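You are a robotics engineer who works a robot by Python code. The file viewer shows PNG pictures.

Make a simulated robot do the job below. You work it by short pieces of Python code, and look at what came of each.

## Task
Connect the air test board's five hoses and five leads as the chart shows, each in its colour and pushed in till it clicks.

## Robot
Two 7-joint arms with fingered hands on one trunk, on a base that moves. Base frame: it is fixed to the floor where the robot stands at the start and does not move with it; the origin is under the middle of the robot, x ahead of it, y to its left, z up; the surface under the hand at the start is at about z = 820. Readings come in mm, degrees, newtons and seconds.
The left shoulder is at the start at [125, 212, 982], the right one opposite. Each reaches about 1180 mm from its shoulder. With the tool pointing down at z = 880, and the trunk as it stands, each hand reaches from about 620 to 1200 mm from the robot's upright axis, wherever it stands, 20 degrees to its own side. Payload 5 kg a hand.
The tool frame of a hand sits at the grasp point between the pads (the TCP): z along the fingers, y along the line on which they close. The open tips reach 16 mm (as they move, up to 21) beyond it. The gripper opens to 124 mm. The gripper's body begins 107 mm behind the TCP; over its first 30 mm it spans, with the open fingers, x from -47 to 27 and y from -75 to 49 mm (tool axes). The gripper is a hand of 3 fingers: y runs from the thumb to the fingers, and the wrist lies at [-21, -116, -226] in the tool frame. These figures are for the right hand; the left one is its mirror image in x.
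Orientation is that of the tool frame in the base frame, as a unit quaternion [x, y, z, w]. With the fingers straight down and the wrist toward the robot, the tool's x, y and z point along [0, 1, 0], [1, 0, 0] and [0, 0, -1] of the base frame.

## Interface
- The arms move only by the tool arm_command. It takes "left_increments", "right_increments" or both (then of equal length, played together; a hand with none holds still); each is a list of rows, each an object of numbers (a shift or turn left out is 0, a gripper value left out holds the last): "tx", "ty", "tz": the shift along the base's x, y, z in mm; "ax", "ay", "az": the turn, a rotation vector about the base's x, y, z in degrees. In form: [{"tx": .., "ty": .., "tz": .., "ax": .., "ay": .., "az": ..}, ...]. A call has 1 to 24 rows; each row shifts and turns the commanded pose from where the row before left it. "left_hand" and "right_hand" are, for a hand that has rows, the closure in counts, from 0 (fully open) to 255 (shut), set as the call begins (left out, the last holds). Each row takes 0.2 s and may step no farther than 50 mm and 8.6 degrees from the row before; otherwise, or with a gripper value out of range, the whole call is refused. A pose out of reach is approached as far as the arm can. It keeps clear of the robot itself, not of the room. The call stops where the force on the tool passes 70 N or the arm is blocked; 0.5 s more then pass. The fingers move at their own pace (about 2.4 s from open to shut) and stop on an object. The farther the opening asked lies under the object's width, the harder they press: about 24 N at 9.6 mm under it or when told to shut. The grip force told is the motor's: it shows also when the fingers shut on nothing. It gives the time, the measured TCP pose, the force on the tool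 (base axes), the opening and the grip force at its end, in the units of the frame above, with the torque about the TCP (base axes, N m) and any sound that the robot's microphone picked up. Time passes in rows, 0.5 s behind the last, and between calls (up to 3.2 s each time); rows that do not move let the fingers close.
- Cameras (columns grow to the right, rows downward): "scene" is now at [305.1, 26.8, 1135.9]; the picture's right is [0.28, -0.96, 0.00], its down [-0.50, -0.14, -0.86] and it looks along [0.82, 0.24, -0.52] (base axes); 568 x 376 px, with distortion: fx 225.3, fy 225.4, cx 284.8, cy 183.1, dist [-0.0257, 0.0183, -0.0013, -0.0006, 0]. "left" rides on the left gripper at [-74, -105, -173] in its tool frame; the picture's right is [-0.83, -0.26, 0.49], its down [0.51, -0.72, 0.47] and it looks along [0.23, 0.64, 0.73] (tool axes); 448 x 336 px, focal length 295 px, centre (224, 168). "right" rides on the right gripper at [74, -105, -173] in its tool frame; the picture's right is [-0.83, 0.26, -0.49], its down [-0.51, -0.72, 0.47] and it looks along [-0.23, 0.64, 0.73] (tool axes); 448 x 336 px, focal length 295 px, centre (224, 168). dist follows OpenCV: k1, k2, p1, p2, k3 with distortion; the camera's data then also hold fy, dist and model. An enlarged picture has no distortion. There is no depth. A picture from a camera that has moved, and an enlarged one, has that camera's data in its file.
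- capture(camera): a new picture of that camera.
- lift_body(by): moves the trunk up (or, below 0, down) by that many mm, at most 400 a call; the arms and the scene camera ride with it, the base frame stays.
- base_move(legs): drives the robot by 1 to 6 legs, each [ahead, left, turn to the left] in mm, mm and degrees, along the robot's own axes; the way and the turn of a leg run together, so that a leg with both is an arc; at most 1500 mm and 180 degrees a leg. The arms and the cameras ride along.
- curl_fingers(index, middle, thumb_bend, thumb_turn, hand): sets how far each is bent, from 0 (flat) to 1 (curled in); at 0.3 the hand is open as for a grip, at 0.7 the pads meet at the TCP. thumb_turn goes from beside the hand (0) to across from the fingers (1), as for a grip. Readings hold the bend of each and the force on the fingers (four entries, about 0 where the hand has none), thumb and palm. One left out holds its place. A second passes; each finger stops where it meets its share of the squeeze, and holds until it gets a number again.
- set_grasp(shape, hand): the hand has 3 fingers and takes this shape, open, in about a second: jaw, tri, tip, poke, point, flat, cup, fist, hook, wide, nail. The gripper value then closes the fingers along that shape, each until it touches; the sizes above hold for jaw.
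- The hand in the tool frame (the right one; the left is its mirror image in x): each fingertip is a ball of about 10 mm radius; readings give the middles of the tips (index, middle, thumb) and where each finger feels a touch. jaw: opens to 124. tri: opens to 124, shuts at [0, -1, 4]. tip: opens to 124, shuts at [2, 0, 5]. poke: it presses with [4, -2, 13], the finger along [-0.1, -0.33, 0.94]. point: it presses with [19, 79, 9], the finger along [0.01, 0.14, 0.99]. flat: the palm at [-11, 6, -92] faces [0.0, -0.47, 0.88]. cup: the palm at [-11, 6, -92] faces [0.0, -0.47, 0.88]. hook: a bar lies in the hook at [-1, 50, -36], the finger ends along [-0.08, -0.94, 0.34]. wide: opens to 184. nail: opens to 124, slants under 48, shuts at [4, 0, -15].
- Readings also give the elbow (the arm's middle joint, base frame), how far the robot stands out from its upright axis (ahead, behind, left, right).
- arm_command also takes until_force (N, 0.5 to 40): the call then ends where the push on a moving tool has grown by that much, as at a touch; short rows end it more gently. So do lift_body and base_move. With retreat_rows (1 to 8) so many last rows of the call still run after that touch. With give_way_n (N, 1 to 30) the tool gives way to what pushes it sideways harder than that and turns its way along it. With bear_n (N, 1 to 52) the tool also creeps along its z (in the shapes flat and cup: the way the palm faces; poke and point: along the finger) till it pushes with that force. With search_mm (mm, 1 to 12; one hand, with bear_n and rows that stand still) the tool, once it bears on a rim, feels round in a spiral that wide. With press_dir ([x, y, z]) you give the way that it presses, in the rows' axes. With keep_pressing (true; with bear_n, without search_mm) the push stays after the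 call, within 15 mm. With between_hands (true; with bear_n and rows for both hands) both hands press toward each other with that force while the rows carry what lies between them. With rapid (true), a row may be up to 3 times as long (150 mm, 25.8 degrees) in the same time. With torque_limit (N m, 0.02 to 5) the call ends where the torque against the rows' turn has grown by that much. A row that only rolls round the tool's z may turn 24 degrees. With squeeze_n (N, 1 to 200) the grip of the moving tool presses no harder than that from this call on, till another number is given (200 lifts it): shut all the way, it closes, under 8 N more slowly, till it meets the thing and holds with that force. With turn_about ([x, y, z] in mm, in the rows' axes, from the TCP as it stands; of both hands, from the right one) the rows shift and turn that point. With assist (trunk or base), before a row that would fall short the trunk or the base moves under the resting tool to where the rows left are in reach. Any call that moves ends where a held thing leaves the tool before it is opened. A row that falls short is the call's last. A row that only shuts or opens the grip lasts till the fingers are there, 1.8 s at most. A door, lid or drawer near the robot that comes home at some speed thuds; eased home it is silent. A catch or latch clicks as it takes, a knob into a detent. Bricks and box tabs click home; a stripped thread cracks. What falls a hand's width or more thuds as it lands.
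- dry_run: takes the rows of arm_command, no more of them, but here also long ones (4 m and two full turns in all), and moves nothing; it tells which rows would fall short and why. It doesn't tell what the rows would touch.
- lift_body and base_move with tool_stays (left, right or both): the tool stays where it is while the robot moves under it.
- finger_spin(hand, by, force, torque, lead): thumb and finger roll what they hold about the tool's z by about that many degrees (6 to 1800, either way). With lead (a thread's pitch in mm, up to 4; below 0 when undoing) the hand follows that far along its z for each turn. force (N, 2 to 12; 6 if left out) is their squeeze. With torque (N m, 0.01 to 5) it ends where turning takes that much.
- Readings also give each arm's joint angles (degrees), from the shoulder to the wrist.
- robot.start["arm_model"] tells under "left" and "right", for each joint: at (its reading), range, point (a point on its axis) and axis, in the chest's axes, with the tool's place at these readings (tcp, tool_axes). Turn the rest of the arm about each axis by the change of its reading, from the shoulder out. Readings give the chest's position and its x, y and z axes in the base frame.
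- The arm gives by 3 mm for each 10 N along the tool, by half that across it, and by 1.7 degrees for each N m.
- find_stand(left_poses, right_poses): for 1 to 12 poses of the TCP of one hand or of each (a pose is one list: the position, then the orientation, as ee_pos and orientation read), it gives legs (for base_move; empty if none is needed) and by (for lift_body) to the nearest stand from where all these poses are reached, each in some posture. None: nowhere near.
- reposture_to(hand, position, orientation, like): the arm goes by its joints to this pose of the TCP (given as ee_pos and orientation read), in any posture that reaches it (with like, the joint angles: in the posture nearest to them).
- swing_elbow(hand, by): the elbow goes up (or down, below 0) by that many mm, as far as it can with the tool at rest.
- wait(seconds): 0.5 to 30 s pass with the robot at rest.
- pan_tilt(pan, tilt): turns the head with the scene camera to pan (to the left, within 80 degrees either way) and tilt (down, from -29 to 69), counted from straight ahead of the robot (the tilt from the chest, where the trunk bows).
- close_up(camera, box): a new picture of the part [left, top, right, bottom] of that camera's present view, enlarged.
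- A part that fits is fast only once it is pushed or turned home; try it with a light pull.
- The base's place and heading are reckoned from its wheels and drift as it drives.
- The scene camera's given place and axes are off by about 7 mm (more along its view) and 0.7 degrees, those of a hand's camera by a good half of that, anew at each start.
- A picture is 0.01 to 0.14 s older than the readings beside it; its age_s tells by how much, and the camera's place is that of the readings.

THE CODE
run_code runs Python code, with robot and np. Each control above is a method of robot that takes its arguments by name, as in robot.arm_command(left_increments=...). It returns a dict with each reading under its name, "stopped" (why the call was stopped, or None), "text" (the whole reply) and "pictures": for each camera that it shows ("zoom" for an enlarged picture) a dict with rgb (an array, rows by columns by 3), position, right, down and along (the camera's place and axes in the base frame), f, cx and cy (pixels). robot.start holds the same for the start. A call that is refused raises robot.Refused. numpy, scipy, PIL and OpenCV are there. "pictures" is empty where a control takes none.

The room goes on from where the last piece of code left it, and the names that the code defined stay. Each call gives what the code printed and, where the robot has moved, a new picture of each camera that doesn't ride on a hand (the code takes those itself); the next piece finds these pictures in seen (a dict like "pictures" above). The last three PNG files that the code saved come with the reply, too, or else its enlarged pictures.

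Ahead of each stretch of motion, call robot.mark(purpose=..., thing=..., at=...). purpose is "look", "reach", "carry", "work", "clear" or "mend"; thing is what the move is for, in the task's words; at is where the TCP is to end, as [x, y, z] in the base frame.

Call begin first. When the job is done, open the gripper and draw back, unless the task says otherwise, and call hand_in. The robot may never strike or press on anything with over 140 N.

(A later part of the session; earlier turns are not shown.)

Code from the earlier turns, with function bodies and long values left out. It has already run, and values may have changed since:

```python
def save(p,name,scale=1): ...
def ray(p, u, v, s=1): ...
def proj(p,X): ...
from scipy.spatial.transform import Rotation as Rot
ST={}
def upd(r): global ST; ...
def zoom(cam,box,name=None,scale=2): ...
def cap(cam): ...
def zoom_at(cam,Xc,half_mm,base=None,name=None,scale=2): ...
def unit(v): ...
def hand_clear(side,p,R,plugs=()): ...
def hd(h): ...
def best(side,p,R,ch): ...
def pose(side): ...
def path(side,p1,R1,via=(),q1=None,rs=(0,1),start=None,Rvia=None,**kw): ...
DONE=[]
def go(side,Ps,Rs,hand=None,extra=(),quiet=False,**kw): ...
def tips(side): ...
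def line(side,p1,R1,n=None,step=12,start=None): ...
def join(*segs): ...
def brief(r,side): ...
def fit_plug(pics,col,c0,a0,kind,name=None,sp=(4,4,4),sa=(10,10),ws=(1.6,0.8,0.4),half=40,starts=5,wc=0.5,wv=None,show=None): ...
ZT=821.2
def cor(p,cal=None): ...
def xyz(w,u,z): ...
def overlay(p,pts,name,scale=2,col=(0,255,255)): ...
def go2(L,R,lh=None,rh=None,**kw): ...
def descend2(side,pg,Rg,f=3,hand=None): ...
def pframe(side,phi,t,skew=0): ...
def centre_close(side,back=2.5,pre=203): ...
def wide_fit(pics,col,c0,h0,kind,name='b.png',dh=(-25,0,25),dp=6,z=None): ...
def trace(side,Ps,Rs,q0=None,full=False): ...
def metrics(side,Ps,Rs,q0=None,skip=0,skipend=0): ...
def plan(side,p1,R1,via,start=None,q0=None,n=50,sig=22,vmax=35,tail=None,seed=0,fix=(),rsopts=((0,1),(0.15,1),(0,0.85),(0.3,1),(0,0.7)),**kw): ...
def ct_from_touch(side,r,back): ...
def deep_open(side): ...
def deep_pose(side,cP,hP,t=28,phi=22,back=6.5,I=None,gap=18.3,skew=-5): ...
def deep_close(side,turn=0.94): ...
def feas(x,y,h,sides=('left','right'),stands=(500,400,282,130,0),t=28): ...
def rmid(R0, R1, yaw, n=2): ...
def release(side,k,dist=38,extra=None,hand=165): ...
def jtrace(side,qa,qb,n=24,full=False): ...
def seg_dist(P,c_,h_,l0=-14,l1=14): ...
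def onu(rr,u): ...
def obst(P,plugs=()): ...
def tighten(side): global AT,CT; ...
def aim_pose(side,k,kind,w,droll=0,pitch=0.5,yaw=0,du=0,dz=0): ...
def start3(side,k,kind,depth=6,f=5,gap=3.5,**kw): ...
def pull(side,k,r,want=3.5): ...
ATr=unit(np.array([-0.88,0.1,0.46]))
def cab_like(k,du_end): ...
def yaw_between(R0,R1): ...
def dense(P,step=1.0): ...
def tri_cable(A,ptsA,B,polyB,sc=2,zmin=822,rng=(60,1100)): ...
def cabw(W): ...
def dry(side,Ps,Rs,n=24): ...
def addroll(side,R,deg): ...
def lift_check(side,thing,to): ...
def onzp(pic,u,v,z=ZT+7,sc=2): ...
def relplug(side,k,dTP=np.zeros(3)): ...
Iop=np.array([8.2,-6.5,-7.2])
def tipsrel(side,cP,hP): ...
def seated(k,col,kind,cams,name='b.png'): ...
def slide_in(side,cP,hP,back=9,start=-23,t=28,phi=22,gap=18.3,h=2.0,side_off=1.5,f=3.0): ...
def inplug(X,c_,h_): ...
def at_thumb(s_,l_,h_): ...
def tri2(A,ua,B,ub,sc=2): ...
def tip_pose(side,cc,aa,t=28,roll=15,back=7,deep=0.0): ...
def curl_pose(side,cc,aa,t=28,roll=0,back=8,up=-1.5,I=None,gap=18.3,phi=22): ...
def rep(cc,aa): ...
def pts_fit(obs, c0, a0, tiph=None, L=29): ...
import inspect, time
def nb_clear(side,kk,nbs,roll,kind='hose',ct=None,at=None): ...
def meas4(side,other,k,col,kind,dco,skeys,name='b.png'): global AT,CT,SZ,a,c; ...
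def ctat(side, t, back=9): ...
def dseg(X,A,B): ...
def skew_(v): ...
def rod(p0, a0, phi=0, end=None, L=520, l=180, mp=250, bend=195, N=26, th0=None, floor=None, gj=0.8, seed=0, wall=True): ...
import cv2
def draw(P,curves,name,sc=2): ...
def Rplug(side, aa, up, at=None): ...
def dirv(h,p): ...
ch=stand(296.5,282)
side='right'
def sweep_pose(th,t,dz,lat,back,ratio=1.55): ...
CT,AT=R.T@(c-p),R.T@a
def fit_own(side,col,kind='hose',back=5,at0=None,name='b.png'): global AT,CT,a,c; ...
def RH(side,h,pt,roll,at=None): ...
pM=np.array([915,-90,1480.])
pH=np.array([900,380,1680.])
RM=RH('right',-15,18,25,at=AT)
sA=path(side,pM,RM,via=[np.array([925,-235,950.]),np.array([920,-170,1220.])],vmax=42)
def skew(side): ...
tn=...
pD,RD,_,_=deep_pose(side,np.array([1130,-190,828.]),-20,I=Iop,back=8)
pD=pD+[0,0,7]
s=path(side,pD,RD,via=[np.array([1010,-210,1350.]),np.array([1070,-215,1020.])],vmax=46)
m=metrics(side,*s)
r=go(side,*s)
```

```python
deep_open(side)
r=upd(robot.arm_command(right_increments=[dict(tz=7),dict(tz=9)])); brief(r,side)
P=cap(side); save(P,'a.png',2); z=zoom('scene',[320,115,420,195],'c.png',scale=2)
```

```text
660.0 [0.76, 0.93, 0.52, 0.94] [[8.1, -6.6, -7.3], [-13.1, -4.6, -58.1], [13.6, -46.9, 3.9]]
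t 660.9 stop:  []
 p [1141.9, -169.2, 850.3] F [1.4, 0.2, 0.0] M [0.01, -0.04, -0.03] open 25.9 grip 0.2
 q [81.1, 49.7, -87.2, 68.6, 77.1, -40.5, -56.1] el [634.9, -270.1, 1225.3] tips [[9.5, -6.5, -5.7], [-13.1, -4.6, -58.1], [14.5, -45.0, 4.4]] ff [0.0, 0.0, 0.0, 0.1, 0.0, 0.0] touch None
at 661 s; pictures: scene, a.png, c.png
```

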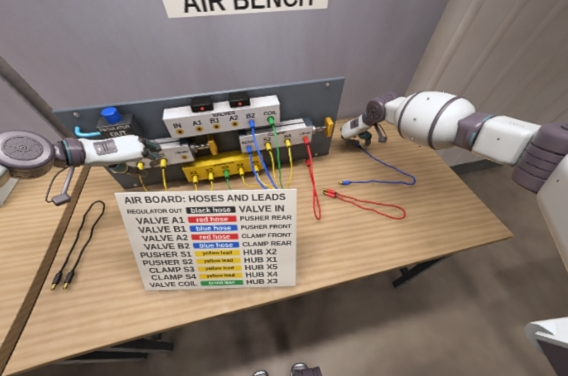

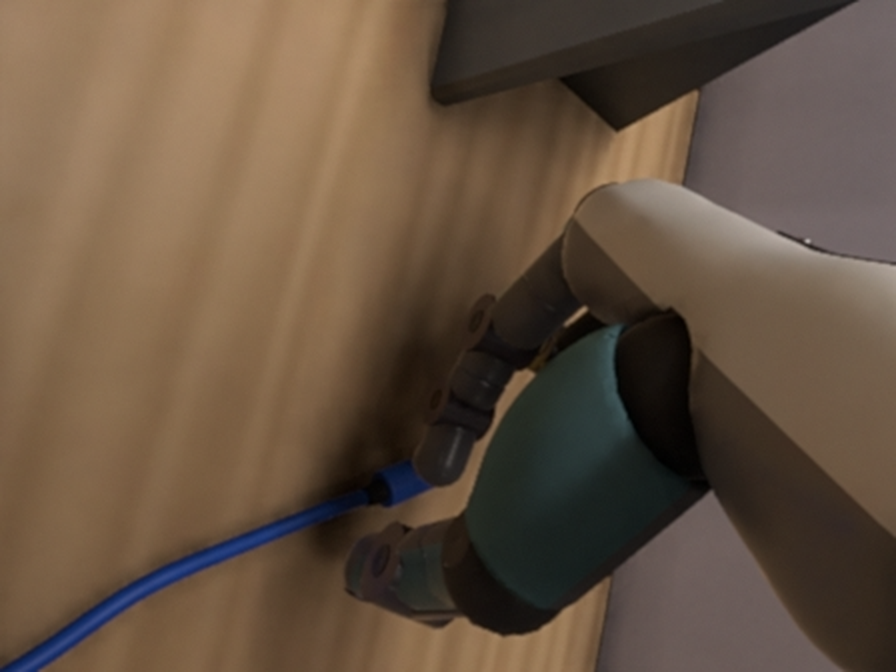

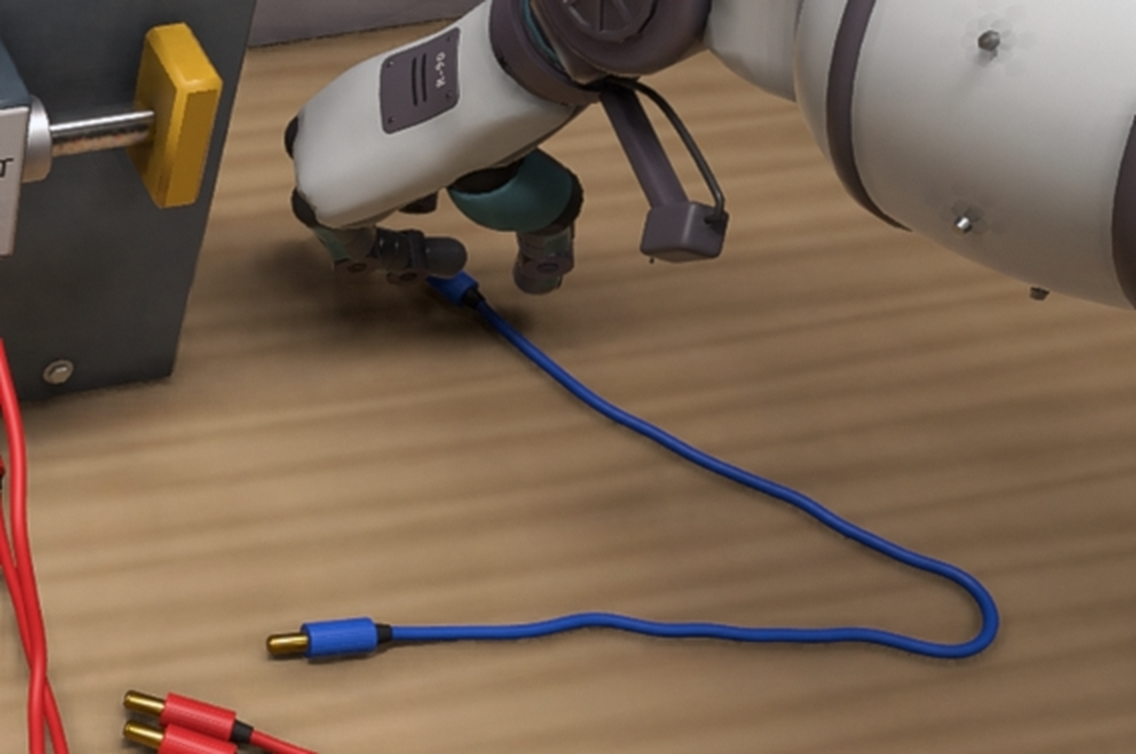

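```python
X=onzp(P,378,491,828); X2=onzp(P,300,519,826); h_=np.degrees(np.arctan2(*(X-X2)[[1,0]])); print(X,h_)
cg=X+hd(h_)*18
cP,hP=wide_fit([zoom_at(side,cg,45,P),zoom_at('scene',cg,45)],'blue',cg,h_,'hose',dh=(-6,0,6),dp=2)
pg,Rg,ct,at=deep_pose(side,cP,hP+2,I=Iop,back=7); print(hand_clear(side,pg,Rg,DONE))
s=line(side,pg+[0,0,23],Rg,6); m=metrics(side,*s); trace(side,*s)
```

```text
[1128.8 -187.8  828. ] 24.278932471663634
plug [1143.11 -181.15  828.18] heading 25.7 score 0.25
{'table': (4, 12), 'board': (53, 7), 'chart': (464, 16), 'plugs': (203, 7), 'cable': (228, 7)}
n 6 {'table': (27, 12, 'r4'), 'board': (43, 8, 'r0'), 'margin': (41, 7, 'r6'), 'self': (41, 0, 'r2')} dq 14 q [  77.   47.  -77.   56.  108.  -59. -130.]
at 661 s; pictures: b.png
```

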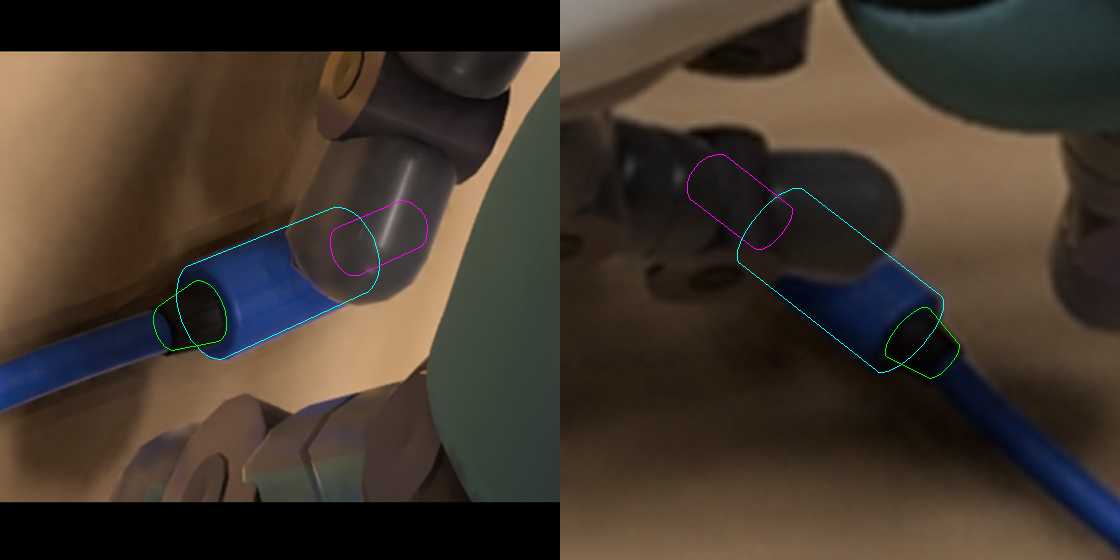

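```python
robot.mark(purpose='mend',thing='second blue hose: regrip its plug',at=list(pg.round()))
r=go(side,*s)
cP,hP=wide_fit([zoom_at(side,cP,45,cap(side))],'blue',cP,hP,'hose',dh=(0,),dp=2,name='a.png'); print(tipsrel(side,cP,hP))
pg,Rg,ct,at=deep_pose(side,cP,hP+1.5,back=7)
r=descend2(side,pg,Rg)
print(tipsrel(side,cP,hP))
c2,h2=wide_fit([zoom_at(side,cP,35),zoom_at('scene',cP,35)],'blue',cP,hP,'hose',dh=(0,),dp=2)
print(tipsrel(side,c2,h2))
```

```text
t 662.8 stop:  []
 p [1136.4, -157.0, 849.3] F [0.9, 0.0, -0.1] M [0.01, -0.02, -0.01] open 25.9 grip 0.0
 q [76.5, 47.6, -75.8, 57.0, 107.8, -58.6, -129.8] el [640.4, -260.4, 1199.8] tips [[7.8, -6.5, -6.5], [-13.1, -4.6, -58.1], [14.5, -45.0, 4.4]] ff [0.1, 0.1, 0.0, 0.0, 0.1, 0.1] touch None
plug [1142.91 -180.17  828.2 ] heading 26.1 score 0.45
[array([-6.1, 18.9, 31.9]), array([ -9.5, -21.5,  32.5])]
t 665.6 stop: stopped in row 12 (right hand): the force on the tool changed by as much as was asked; the commanded pose now lies on the row's line, as far along as the tool g []
 p [1135.7, -159.1, 828.0] F [1.1, -1.7, 2.7] M [-0.02, 0.03, 0.05] open 25.9 grip 1.4
 q [76.0, 46.3, -77.1, 54.3, 109.3, -57.9, -131.7] el [646.2, -252.2, 1196.4] tips [[9.0, -6.2, -7.0], [-13.1, -4.6, -58.1], [14.5, -45.0, 4.4]] ff [2.7, 0.0, 0.0, 0.0, 0.1, 0.0] touch [[14.4, -0.4, 0.4], None, None]
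 tips z 10.3 11.1 vs plan [ 0.3 -0.8  0.6]
[array([-8.8, 17.6, 10.3]), array([-10.9, -23.2,  11.1])]
plug [1142.36 -181.08  828.23] heading 25.8 score 0.19
[array([-8.1, 18.1, 10.3]), array([ -9.9, -22.6,  11.1])]
at 666 s; pictures: scene, a.png, b.png
```

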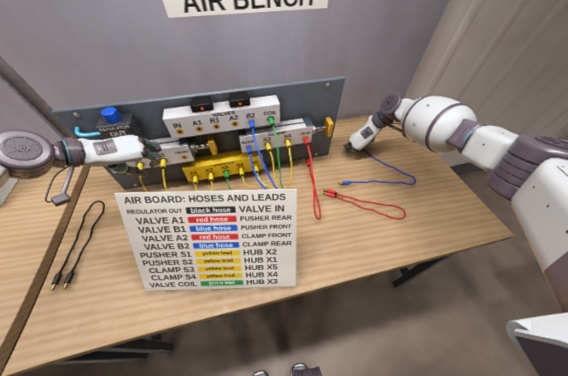

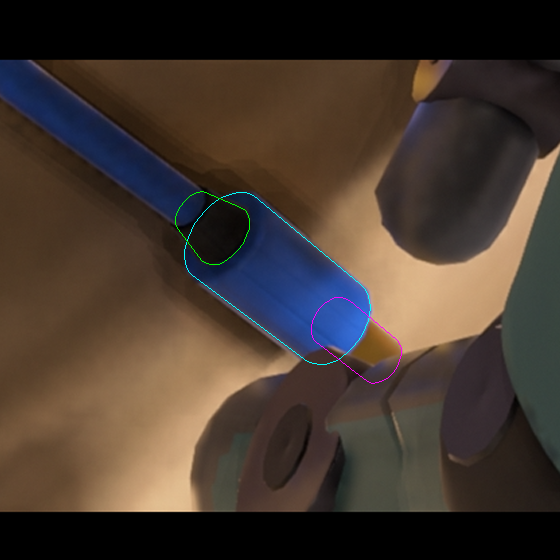

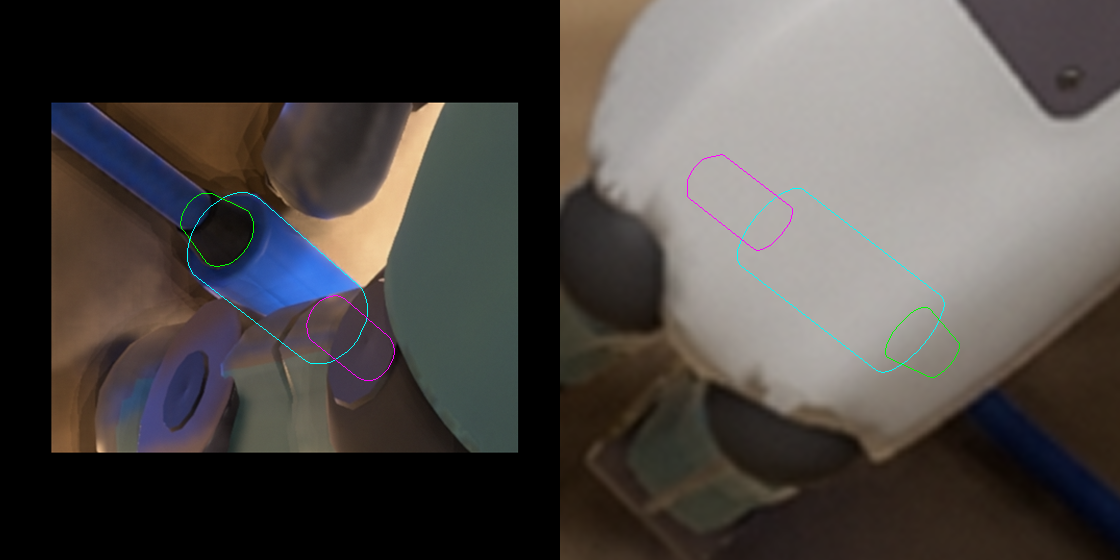

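```python
r=deep_close(side,turn=0.924); print(tipsrel(side,cP,hP),skew(side))
if r['right_opening']>12.5 and r['right_grip_force']>6:
    robot.mark(purpose='carry',thing='second blue hose: lift it for the left hand',at=list(pH))
    r=upd(robot.arm_command(right_increments=[dict(tz=z) for z in (4,6,8)])); brief(r,side); print(skew(side))
    if r.get('right_touch'):
        p,R=pose(side); AT=unit(ATr); CT,AT=ct_from_touch(side,ST,6.5); c0=p+R@CT; HZ=zoom_at(side,c0,45)
        c,a=fit_plug([HZ],'blue',c0,R@AT,'hose','b.png',sp=(3,1,1),sa=(8,8)); print('CT',R.T@(c-p),'AT',R.T@a,[((t-c)@a).round(1) for t in tips(side)[::2]])
```

```text
t 666.9 stop:  []
 p [1134.4, -161.1, 828.9] F [0.3, -3.6, 8.9] M [-0.23, 0.0, 0.02] open 14.5 grip 15.7
 q [76.1, 46.5, -77.2, 54.5, 109.0, -57.8, -131.5] el [641.2, -254.7, 1195.4] tips [[7.6, -3.5, -6.8], [-13.1, -4.6, -58.1], [9.3, -31.2, 6.1]] ff [13.9, 0.0, 0.0, 0.0, 18.2, 0.1] touch [[10.0, -9.6, 1.8], None, [11.2, -24.1, 3.1]]
[0.76, 0.93, 0.69, 0.97] [10.89  8.78]
[array([-9.4, 19. , 10.9]), array([ -6.7, -11.4,   8.8])] -1.700000000000001
t 667.9 stop:  []
 p [1135.3, -160.3, 843.9] F [-0.5, -0.4, -0.2] M [0.02, 0.0, 0.02] open 13.3 grip 15.7
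 q [76.8, 47.3, -77.0, 56.4, 108.2, -58.4, -129.9] el [639.3, -260.4, 1204.0] tips [[7.5, -1.1, -4.4], [-13.1, -4.6, -58.1], [11.5, -26.7, 6.2]] ff [15.6, 0.0, 0.1, 0.1, 14.9, 0.1] touch [[10.6, -4.5, 2.7], None, [11.9, -19.5, 4.6]]
-4.0
fit shift [ -1.8   -1.9   -1.04  -4.07 -12.43] score 0.11 2nd [-0.17 -0.02  0.19  0.08 -0.03]
CT [  7.83 -13.15   7.35] AT [-0.75  0.07  0.66] [np.float64(-6.8), np.float64(-4.4)]
at 668 s; pictures: scene, b.png
```

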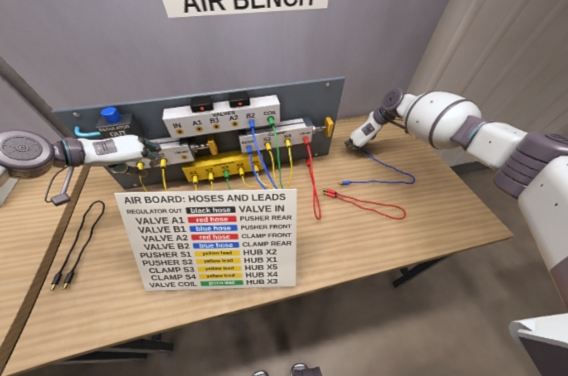

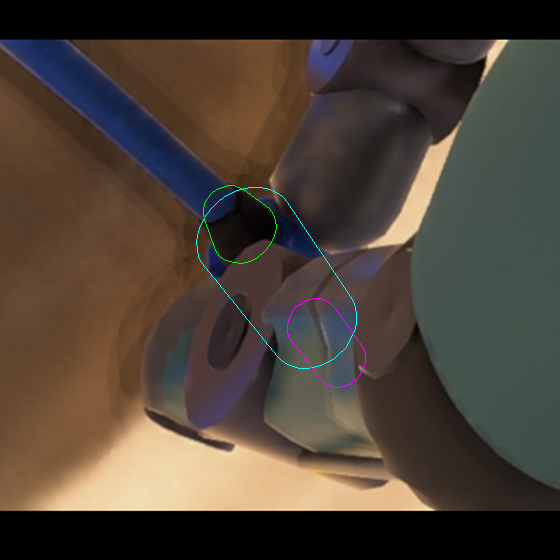

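```python
CT=np.array([3,-11.5,4.5]); AT=unit(np.array([-0.89,0.02,0.45]))
RM=RH('right',-15,18,25,at=AT); RHh=RH('right',10,28,28,at=AT); pM=np.array([950,-90,1480.])
sA=path(side,pM,RM,via=[np.array([1090,-175,960.]),np.array([985,-130,1230.])],vmax=44); m=metrics(side,*sA); trace(side,*sA)
sB=path(side,pH,RHh,via=[np.array([930,-30,1640.]),np.array([905,180,1690.])],vmax=38,start=(pM,RM)); trace(side,*sB,m['q'])
RL=Rplug('left',np.array([0,0,-1.]),hd(55)); pL=np.array([848,368,1205.])+hd(55)*35+[0,90,20]
sL=path('left',pL,RL,via=[xyz(-70,490,1090),xyz(-100,470,1190)],vmax=36); mL=metrics('left',*sL); trace('left',*sL)
assert m['cl']>10 and mL['cl']>10
r=go(side,*sA); print(skew(side))
if r['right_opening']>12.3 and -8<skew(side)<5:
    r=go2(sL,sB); print(skew(side))
    P=cap('scene'); save(cap('left'),'b.png',2); z=zoom('scene',[130,20,330,200],'a.png',scale=2)
```

```text
n 17 {'table': (21, 12, 'r0'), 'board': (54, 7, 'r0'), 'margin': (36, 4, 'r15'), 'self': (34, 0, 'r14')} dq 6 q [ 99.  81. -54. 107. 122. -47. -63.]
n 16 {'margin': (36, 4, 'r0'), 'self': (28, 0, 'r4')} dq 3 q [121.  36. -59. 103. 104. -43. -39.]
n 14 {'board': (40, 17, 'r0'), 'plugs': (38, 11, 'r0'), 'cable': (57, 11, 'r0'), 'margin': (20, 5, 'r14'), 'self': (41, 0, 'r6')} dq 8 q [ 91.  72. -78. 106. 144. -55.   8.]
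t 671.8 stop:  []
 p [951.1, -90.0, 1481.7] F [-0.1, -0.6, -1.0] M [0.02, -0.05, -0.03] open 13.3 grip 15.5
 q [100.2, 81.0, -55.4, 107.8, 121.9, -46.6, -62.4] el [428.0, -400.7, 1363.5] tips [[7.5, -1.1, -4.4], [-13.1, -4.6, -58.1], [11.5, -26.7, 6.2]] ff [15.7, 0.1, 0.0, 0.0, 14.9, 0.0] touch [[10.4, -4.8, 3.4], None, [11.7, -19.0, 4.6]]
-4.0
t 675.5 stop:  []
 p [869.1, 485.5, 1226.5] F [0.0, 0.4, 0.7] M [-0.01, 0.0, 0.02] open 30.3 grip 0.0
 q [90.6, 71.7, -77.3, 106.0, 143.5, -55.4, 8.5] el [502.5, 934.5, 1314.8] tips [[-8.2, -5.4, -6.2], [12.5, -3.9, -57.0], [-15.0, -49.2, 4.0]] ff [0.1, 0.0, 0.0, 0.0, 0.0, 0.1] touch None
t 675.5 stop:  []
 p [901.0, 380.6, 1679.3] F [1.2, -0.6, -1.1] M [0.01, -0.06, -0.04] open 13.3 grip 15.6
 q [121.5, 35.7, -59.8, 102.7, 103.6, -42.1, -38.7] el [706.3, -186.7, 1490.9] tips [[8.1, -0.7, -4.1], [-13.1, -4.6, -58.1], [12.7, -27.2, 6.3]] ff [16.2, 0.0, 0.0, 0.0, 14.8, 0.0] touch [[10.8, -5.3, 3.3], None, [11.8, -18.9, 5.7]]
-4.6
at 676 s; pictures: scene, b.png, a.png
```

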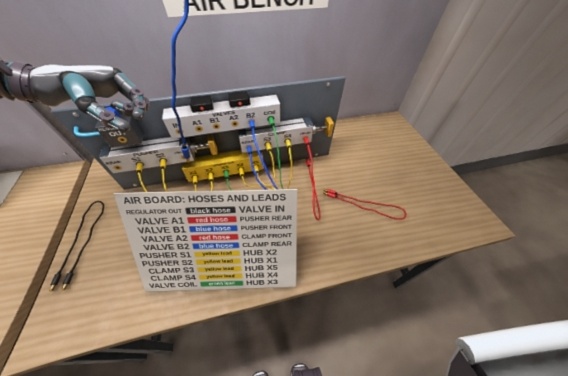

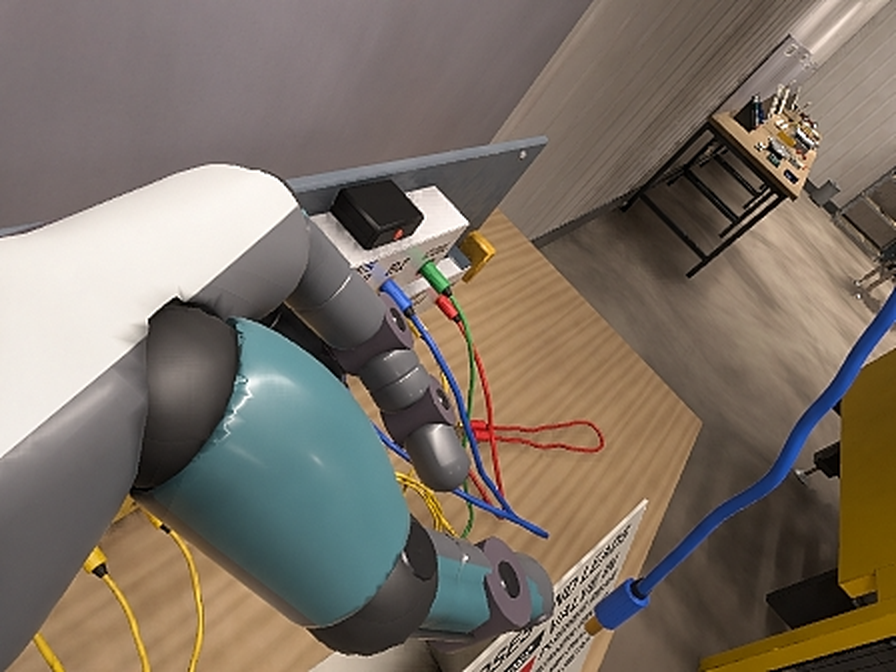

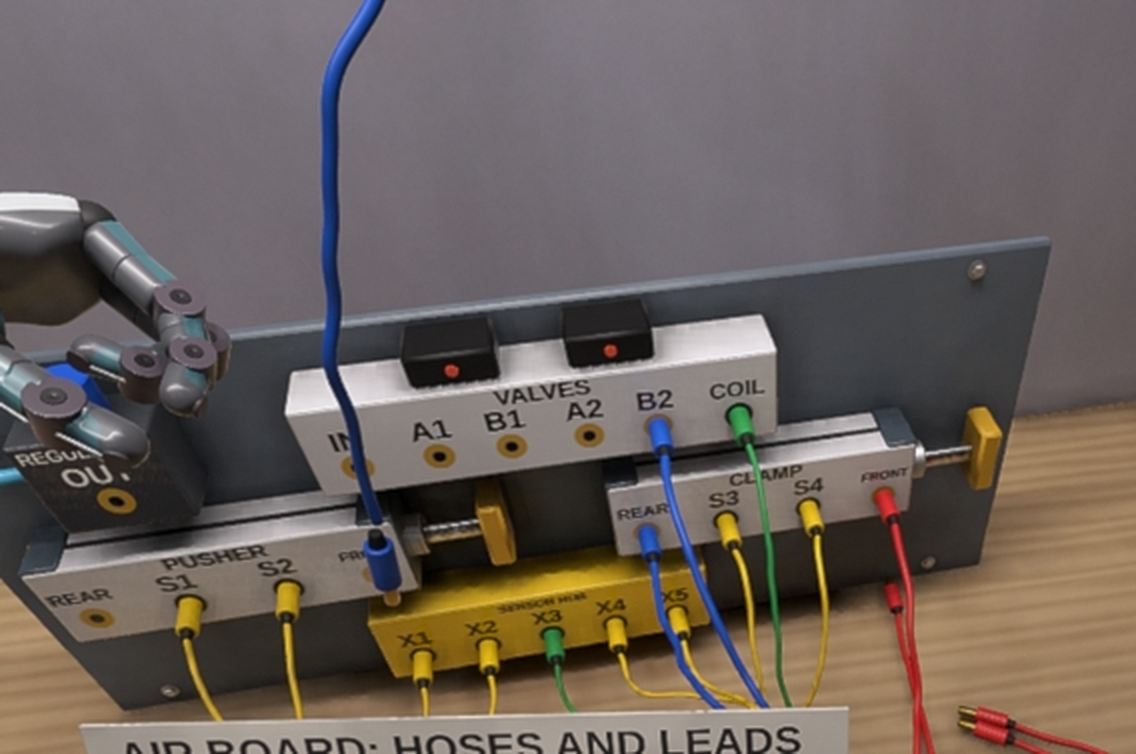

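```python
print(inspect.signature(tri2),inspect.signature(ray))
PLp=cap('left')
def tri_px(items):
    A=np.zeros((3,3)); b=np.zeros(3)
    for P_,u_,v_ in items:
        o=np.array(P_['position'],float); X=onzp(P_,u_,v_,o[2]-200); d=unit(X-o); M=np.eye(3)-np.outer(d,d); A+=M; b+=M@o
    return np.linalg.solve(A,b)
X=tri_px([(PLp,620,603),(z,382,563)]); X2=tri_px([(PLp,592,628),(z,392,598)]); print(X,X2,unit(X2-X))
def blob(P_,col='blue'):
    im=P_['rgb'].astype(int); m=((im[...,2]-im[...,0]>50) if col=='blue' else (im[...,0]-im[...,1]>60)).astype(np.uint8)
    dt=cv2.distanceTransform(m,cv2.DIST_L2,5); v,u=np.nonzero(dt>0.85*dt.max()); return round(u.mean(),1),round(v.mean(),1)
for i in range(5):
    r=robot.capture(camera='left'); Pq=r['pictures']['left']; Pq2=dict(Pq,rgb=Pq['rgb'][250:,250:]); print(r['clock'] if 'clock' in r else None,blob(Pq2))
```

```text
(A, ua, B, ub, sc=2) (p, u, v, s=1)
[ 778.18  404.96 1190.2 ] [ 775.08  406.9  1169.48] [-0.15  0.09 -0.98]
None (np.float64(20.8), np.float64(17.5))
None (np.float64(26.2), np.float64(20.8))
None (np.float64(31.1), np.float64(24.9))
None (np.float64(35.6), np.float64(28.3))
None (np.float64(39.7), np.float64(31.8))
at 679 s; pictures: none, as the robot has not moved
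```

```python
def find_plug(P_,guess,col='blue',rad=70):
    im=P_['rgb'].astype(int); m=((im[...,2]-im[...,0]>45) if col=='blue' else ((im[...,0]-im[...,1]>55)&(im[...,1]<90))).astype(np.uint8)
    g=np.array(proj(P_,guess)).ravel()[:2]; yy,xx=np.mgrid[:m.shape[0],:m.shape[1]]; m=m*(np.hypot(xx-g[0],yy-g[1])<rad).astype(np.uint8)
    dt=cv2.distanceTransform(m,cv2.DIST_L2,5); v,u=np.nonzero(dt>0.8*dt.max()); return u.mean(),v.mean()
G=np.array([810,385,1190.]); tr=[]
for i in range(24):
    r=robot.capture(camera='left'); Pq=r['pictures']['left']; u_,v_=find_plug(Pq,G); Xq=onzp(Pq,u_,v_,1190,1); tr.append(Xq)
    if i in (0,23): print(r['text'][:200],Pq.get('age_s'))
print(np.array(tr)[:,:2].round().tolist())
```

```text
Traceback (most recent call last):
  File "code428", line 7, in <module>
    r=robot.capture(camera='left'); Pq=r['pictures']['left']; u_,v_=find_plug(Pq,G); Xq=onzp(Pq,u_,v_,1190,1); tr.append(Xq)
                                                                                        ~~~~^^^^^^^^^^^^^^^^^
  File "code234", line 3, in onzp
    o,d=ray(cor(pic),u/sc,v/sc); return o+d*(z-o[2])/d[2]
            ~~~^^^^^
KeyError: 'cam'
at 683 s; pictures: none, as the robot has not moved
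```

```python
tr=[]
for i in range(24):
    Pq=cap('left'); u_,v_=find_plug(Pq,G); Xq=onzp(Pq,u_,v_,1190,1); tr.append(Xq)
print(np.array(tr)[:,:2].round().tolist())
r=robot.capture(camera='left'); print(r['text'][:300],list(r.keys()))
```

```text
[[831.0, 439.0], [828.0, 439.0], [826.0, 438.0], [823.0, 436.0], [818.0, 434.0], [816.0, 432.0], [815.0, 431.0], [813.0, 430.0], [812.0, 430.0], [811.0, 430.0], [811.0, 430.0], [812.0, 430.0], [812.0, 430.0], [813.0, 430.0], [814.0, 431.0], [815.0, 431.0], [816.0, 431.0], [818.0, 433.0], [819.0, 433.0], [821.0, 434.0], [822.0, 434.0], [823.0, 434.0], [823.0, 435.0], [824.0, 436.0]]
taken ['stopped', 'text', 'taken', 'pictures']
at 687 s; pictures: none, as the robot has not moved
```

```python
G=np.array([820,434,1190.]); tr=[]
def tri_rays(items):
    A=np.zeros((3,3)); b=np.zeros(3)
    for P_,u_,v_ in items:
        o,d=ray(cor(P_),u_,v_); d=unit(d); M=np.eye(3)-np.outer(d,d); A+=M; b+=M@o
    return np.linalg.solve(A,b)
for i in range(8):
    Pq=zoom_at('left',G,50); Ps_=zoom_at('scene',G,50)
    tr.append(tri_rays([(Pq,*find_plug(Pq,G,rad=250)),(Ps_,*find_plug(Ps_,G,rad=250))]))
print(np.array(tr).round(1))
cH,aH=fit_plug([Pq,Ps_],'blue',tr[-1],np.array([0,0,-1.]),'hose','b.png',sp=(4,4,4),sa=(12,12)); print(cH,aH)
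```

```text
[[ 814.8  395.  1147.4]
 [ 820.9  408.4 1128.1]
 [ 814.7  395.  1147.5]
 [ 814.7  394.9 1147.4]
 [ 814.8  394.9 1147.5]
 [ 814.7  395.  1147.3]
 [ 814.7  395.  1147.6]
 [ 814.8  395.  1147.4]]
<string>:10: RuntimeWarning: invalid value encountered in divide
fit shift [0. 0. 0. 0. 0.] score -0.00 2nd [ 0.    0.    0.   -0.02 -0.  ]
[nan nan nan] [nan nan nan]
at 687 s; pictures: b.png
```

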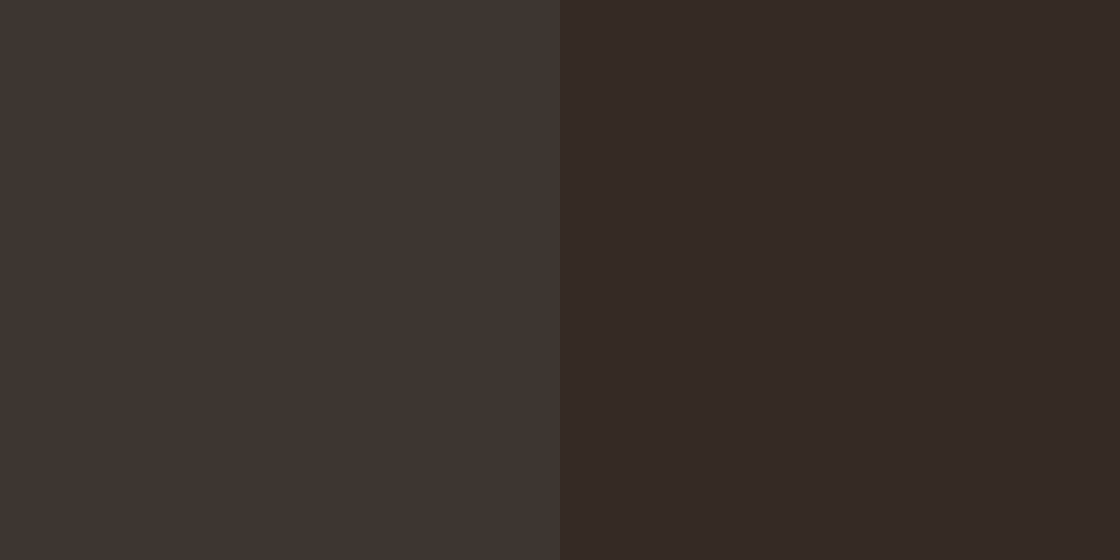

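```python
save(cap('left'),'b.png',2); z=zoom('scene',[130,20,330,200],'a.png',scale=2); save(cap('right'),'c.png',2)
```

```text
at 687 s; pictures: b.png, a.png, c.png
```

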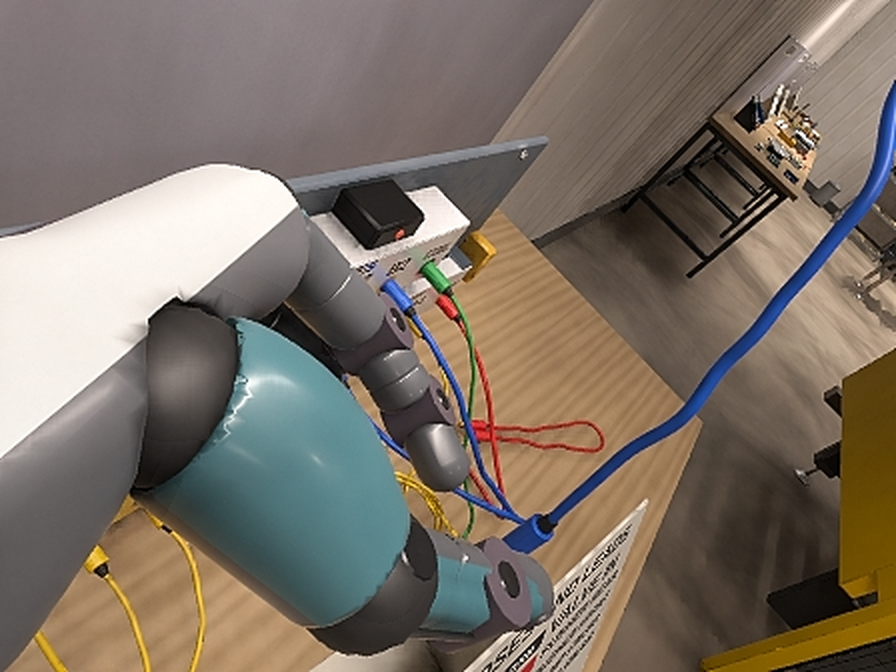

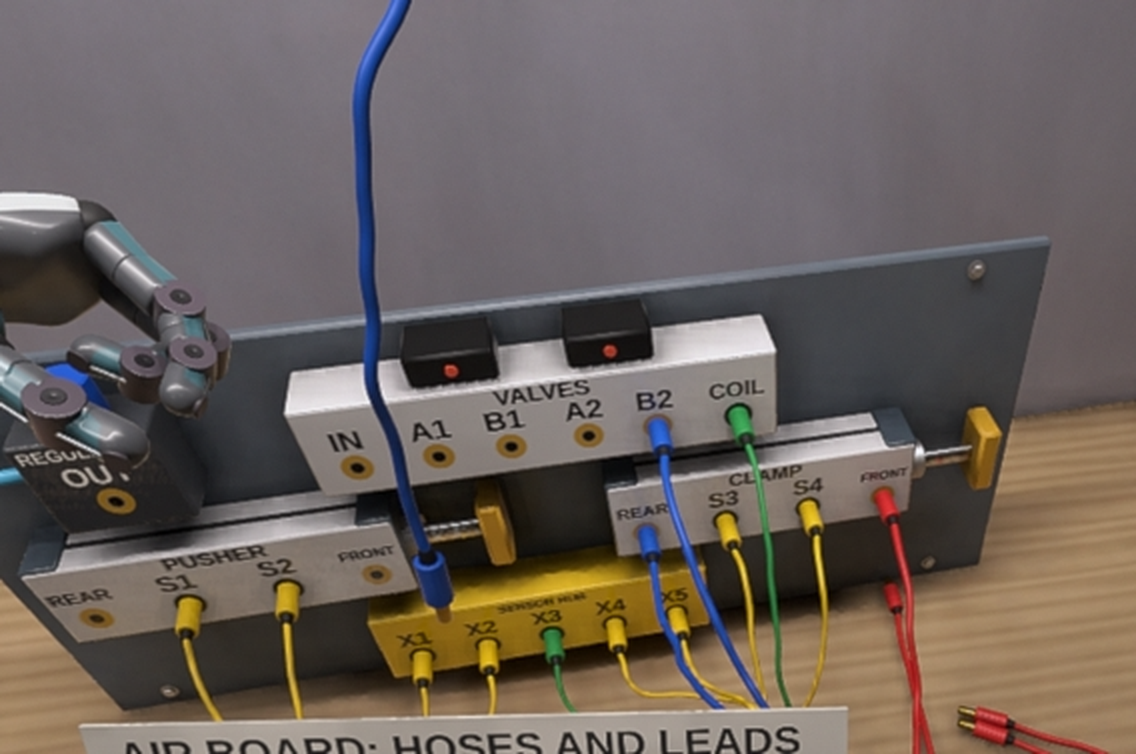

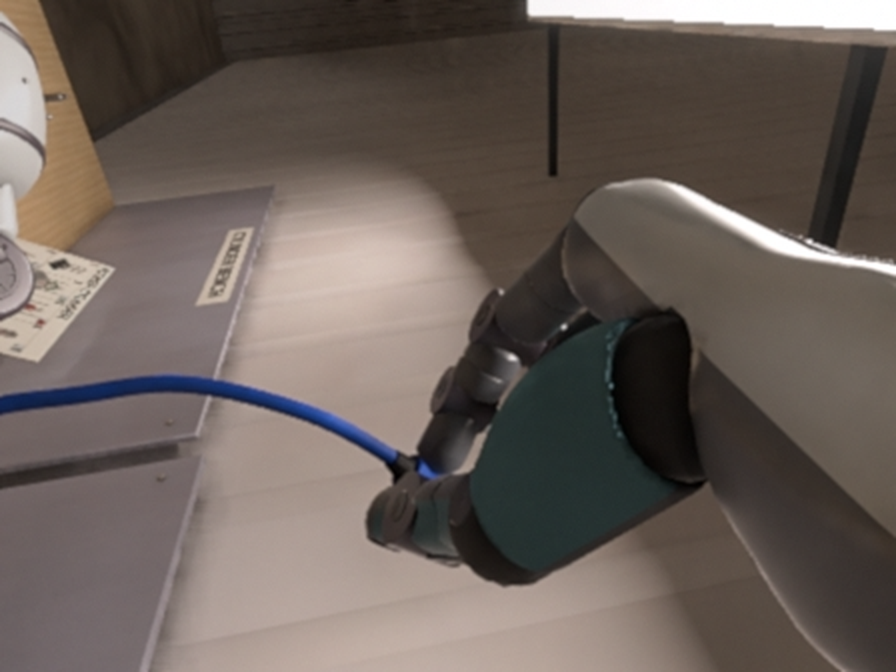

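```python
G=np.array([814.7,395,1147.4]); Pq=zoom_at('left',G,45); Ps_=zoom_at('scene',G,45)
cH,aH=fit_plug([Pq,Ps_],'blue',G,unit(np.array([0.05,-0.1,-1.])),'hose','b.png',sp=(4,4,4),sa=(12,12)); print(cH,aH)
def air_pose(side,cc,aa,psi,t=30,back=7,up=-1.2,gap=17.5,I=None,phi=22):
    # pinch pose on a hanging plug; the hand's body lies toward heading psi
    I=np.array(ST[side+'_fingertips'][0]) if I is None else I
    at,nt=pframe(side,phi,t,5 if side=='right' else -5); d=np.cross(nt,at); d=d*np.sign(d[1]); G_=I-d*gap
    Ft=np.c_[at,np.cross(nt,at),nt]; nw=-hd(psi); nw=unit(nw-aa*(aa@nw)); R=np.c_[aa,np.cross(nw,aa),nw]@Ft.T; ct=G_+at*back+nt*up
    return cc-R@ct,R,ct,at,R@nt,R@d
for psi in (55,65,75,85):
    pp,RR,ct,at,nw,dw=air_pose('left',cH,aH,psi); print(psi,hand_clear('left',pp,RR,DONE),best('left',pp,RR,ch)[:3],'rot',np.degrees(Rot.from_matrix(RR@pose('left')[1].T).magnitude()).round())
    trace('left',*line('left',pp,RR,6))
```

```text
fit shift [ -1.38   1.05   0.51   0.62 -11.06] score 0.48 2nd [ 0.01  0.04 -0.01  0.03 -0.05]
[ 815.8   395.15 1148.82] [-0.03  0.08 -1.  ]
55 {'table': (308, 13), 'board': (57, 16), 'chart': (88, 11), 'plugs': (126, 7), 'cable': (137, 13)} (85, 31, array([ 83.,  56., -73., 103., 133., -67.,   7.])) rot 23.0
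n 6 {'board': (57, 16, 'r6'), 'margin': (20, 5, 'r0'), 'self': (55, 0, 'r6')} dq 2 q [ 89.  57. -82. 104. 138. -64.   4.]
65 {'table': (309, 13), 'board': (76, 16), 'chart': (85, 11), 'plugs': (135, 13), 'cable': (146, 13)} (109, 35, array([ 67.,  57., -54., 109., 121., -65.,  19.])) rot 14.0
n 6 {'margin': (20, 5, 'r0')} dq 1 q [ 89.  61. -83. 109. 134. -55.  10.]
75 {'table': (310, 13), 'board': (81, 7), 'chart': (83, 11), 'plugs': (145, 13), 'cable': (156, 12)} (91, 30, array([ 49.,  51., -30., 114., 105., -70.,  33.])) rot 7.0
n 6 {'margin': (20, 5, 'r0')} dq 2 q [ 90.  66. -84. 114. 129. -45.  18.]
85 {'table': (311, 13), 'board': (86, 7), 'chart': (80, 11), 'plugs': (153, 12), 'cable': (165, 12)} (77, 24, array([ 37.,  41., -12., 120.,  90., -77.,  43.])) rot 10.0
n 6 {'margin': (20, 5, 'r0')} dq 5 q [ 92.  70. -87. 120. 120. -36.  30.]
at 687 s; pictures: b.png
```

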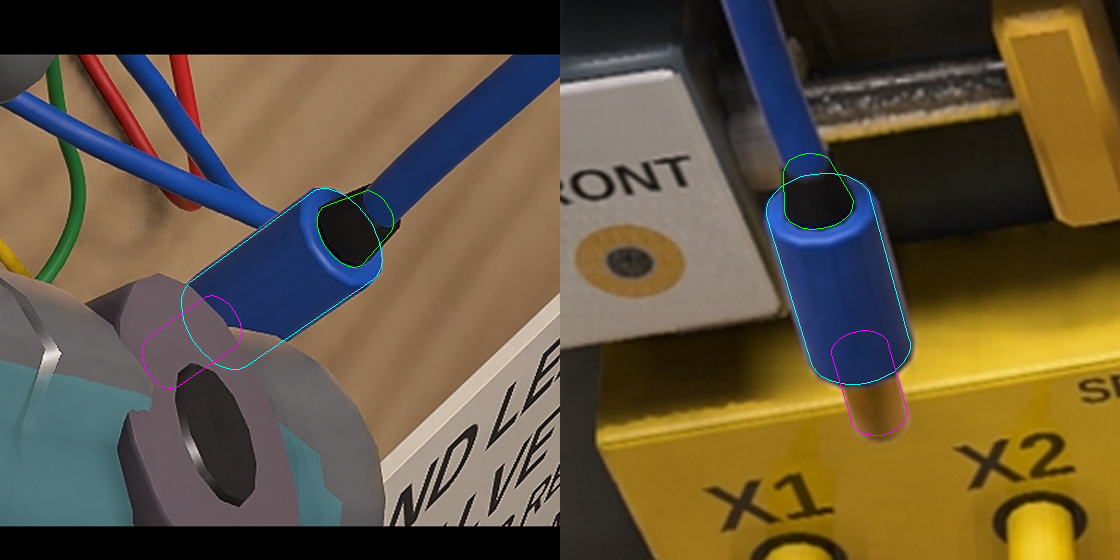

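```python
pp,RR,ct,at,nw,dw=air_pose('left',cH,aH,72,gap=21.5)
pso=pp-nw*26
s=path('left',pso,RR,via=[(pose('left')[0]+pso)/2-nw*10],vmax=25); trace('left',*s)
robot.mark(purpose='reach',thing='second blue hose: hanging plug',at=list(pp.round()))
r=go('left',*s)
Pq2=zoom_at('left',cH,45); Ps2=zoom_at('scene',cH,45)
cH2,aH2=fit_plug([Pq2,Ps2],'blue',cH,aH,'hose','b.png',sp=(4,4,4),sa=(6,6)); print(cH2,aH2)
T=tips('left'); print([np.array([(t-cH2)@aH2,(t-cH2)@dw,(t-cH2)@nw]).round(1) for t in T[::2]])
overlay(Ps2,[T[0],T[2]],'a.png')
print(ST['right_opening'],ST['right_fingertips'])
```

```text
n 7 {'margin': (20, 5, 'r0')} dq 1 q [ 89.  65. -83. 110. 133. -51.  12.]
t 689.2 stop:  []
 p [845.6, 409.0, 1144.7] F [0.0, 0.1, 0.0] M [0.02, -0.01, -0.02] open 30.3 grip 0.0
 q [89.0, 65.2, -82.5, 109.9, 133.0, -50.6, 12.5] el [546.4, 911.8, 1298.2] tips [[-8.2, -5.4, -6.2], [12.5, -3.9, -57.0], [-15.0, -49.2, 4.0]] ff [0.0, 0.1, 0.1, 0.0, 0.1, 0.1] touch None
fit shift [-1.78  2.05  0.29  0.21  0.01] score 0.52 2nd [0.   0.02 0.   0.   0.02]
[ 813.82  394.61 1150.62] [-0.03  0.08 -1.  ]
[array([ -4.7,  22.4, -25.8]), array([-10. , -22.7, -28.4])]
13.3 [[8.1, -0.7, -4.1], [-13.1, -4.6, -58.1], [13.6, -26.0, 5.5]]
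at 689 s; pictures: scene, b.png, a.png
```

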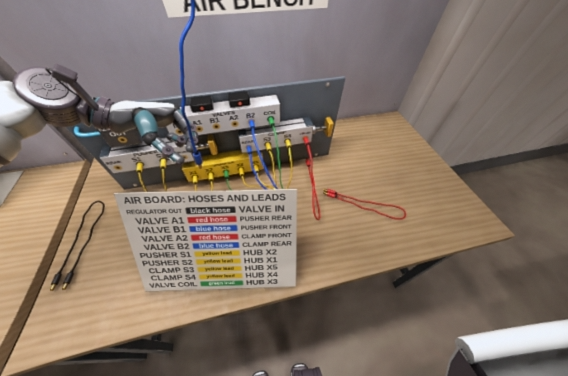

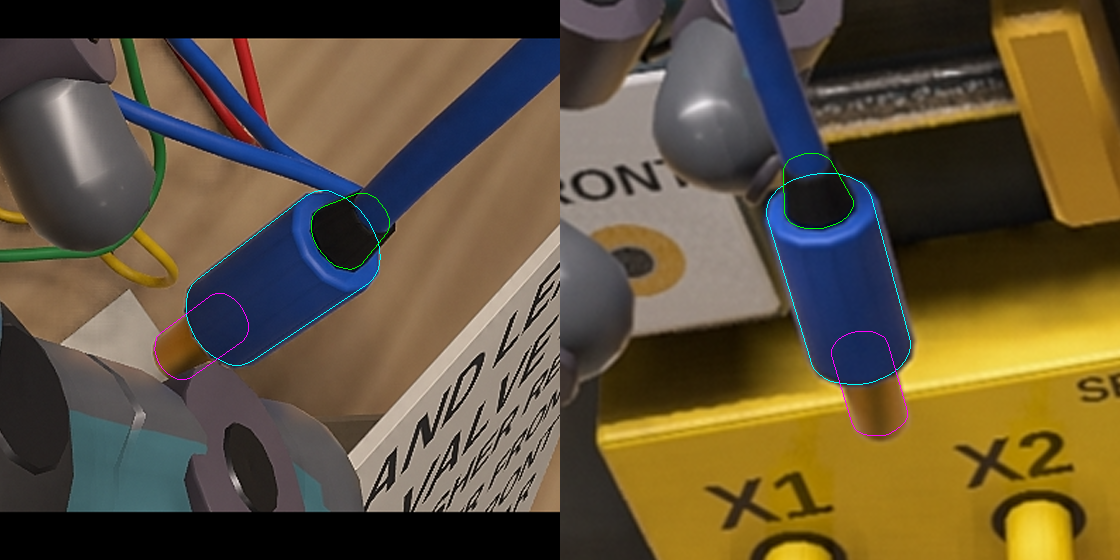

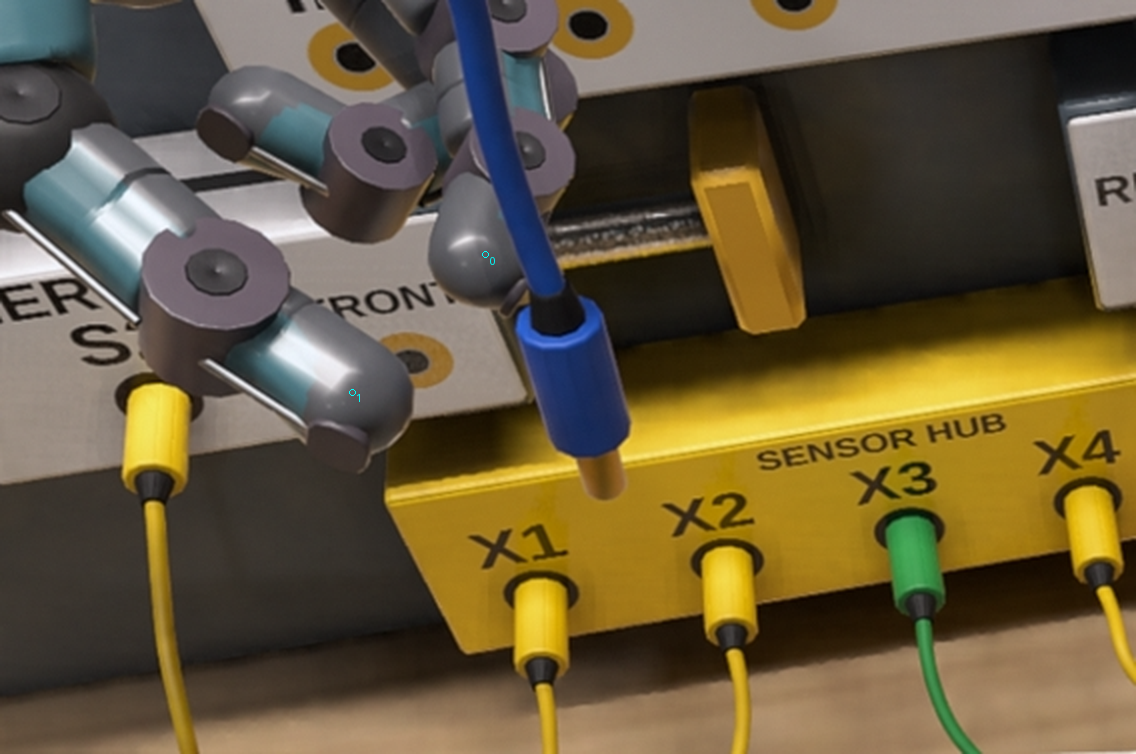

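```python
p0,R0=pose('left')
pp,RR,ct,at,nw,dw=air_pose('left',cH2,aH2,72,gap=17.3,up=0,back=7)
pm_,_,_,_,_,_=air_pose('left',cH2,aH2,72,gap=21,up=3,back=7)
s=join(line('left',pm_,RR,3),line('left',pp,RR,2,start=(pm_,RR)))
r=go('left',*s)
Pq2=zoom_at('left',cH2,45); Ps2=zoom_at('scene',cH2,45)
cH3,aH3=fit_plug([Pq2,Ps2],'blue',cH2,aH2,'hose','b.png',sp=(3,3,3),sa=(5,5)); print(cH3,aH3)
T=tips('left'); print([np.array([(t-cH3)@aH3,(t-cH3)@dw,(t-cH3)@nw]).round(1) for t in T[::2]])
```

```text
t 691.2 stop:  []
 p [832.9, 386.9, 1143.7] F [-0.3, 0.6, 0.4] M [0.0, 0.01, 0.01] open 30.3 grip 0.1
 q [89.5, 64.6, -83.8, 112.4, 131.8, -47.7, 14.8] el [554.0, 909.5, 1298.6] tips [[-8.2, -5.4, -6.2], [12.5, -3.9, -57.0], [-15.0, -49.2, 4.0]] ff [0.1, 0.1, 0.0, 0.0, 0.0, 0.0] touch None
fit shift [ 2.22 -0.96 -0.29  0.4   0.02] score 0.46 2nd [-0.01 -0.02  0.02 -0.06 -0.04]
[ 814.75  394.87 1148.39] [-0.04  0.07 -1.  ]
[array([-7.3, 16.3, -0.5]), array([-12.3, -28.8,  -3. ])]
at 691 s; pictures: scene, b.png
```

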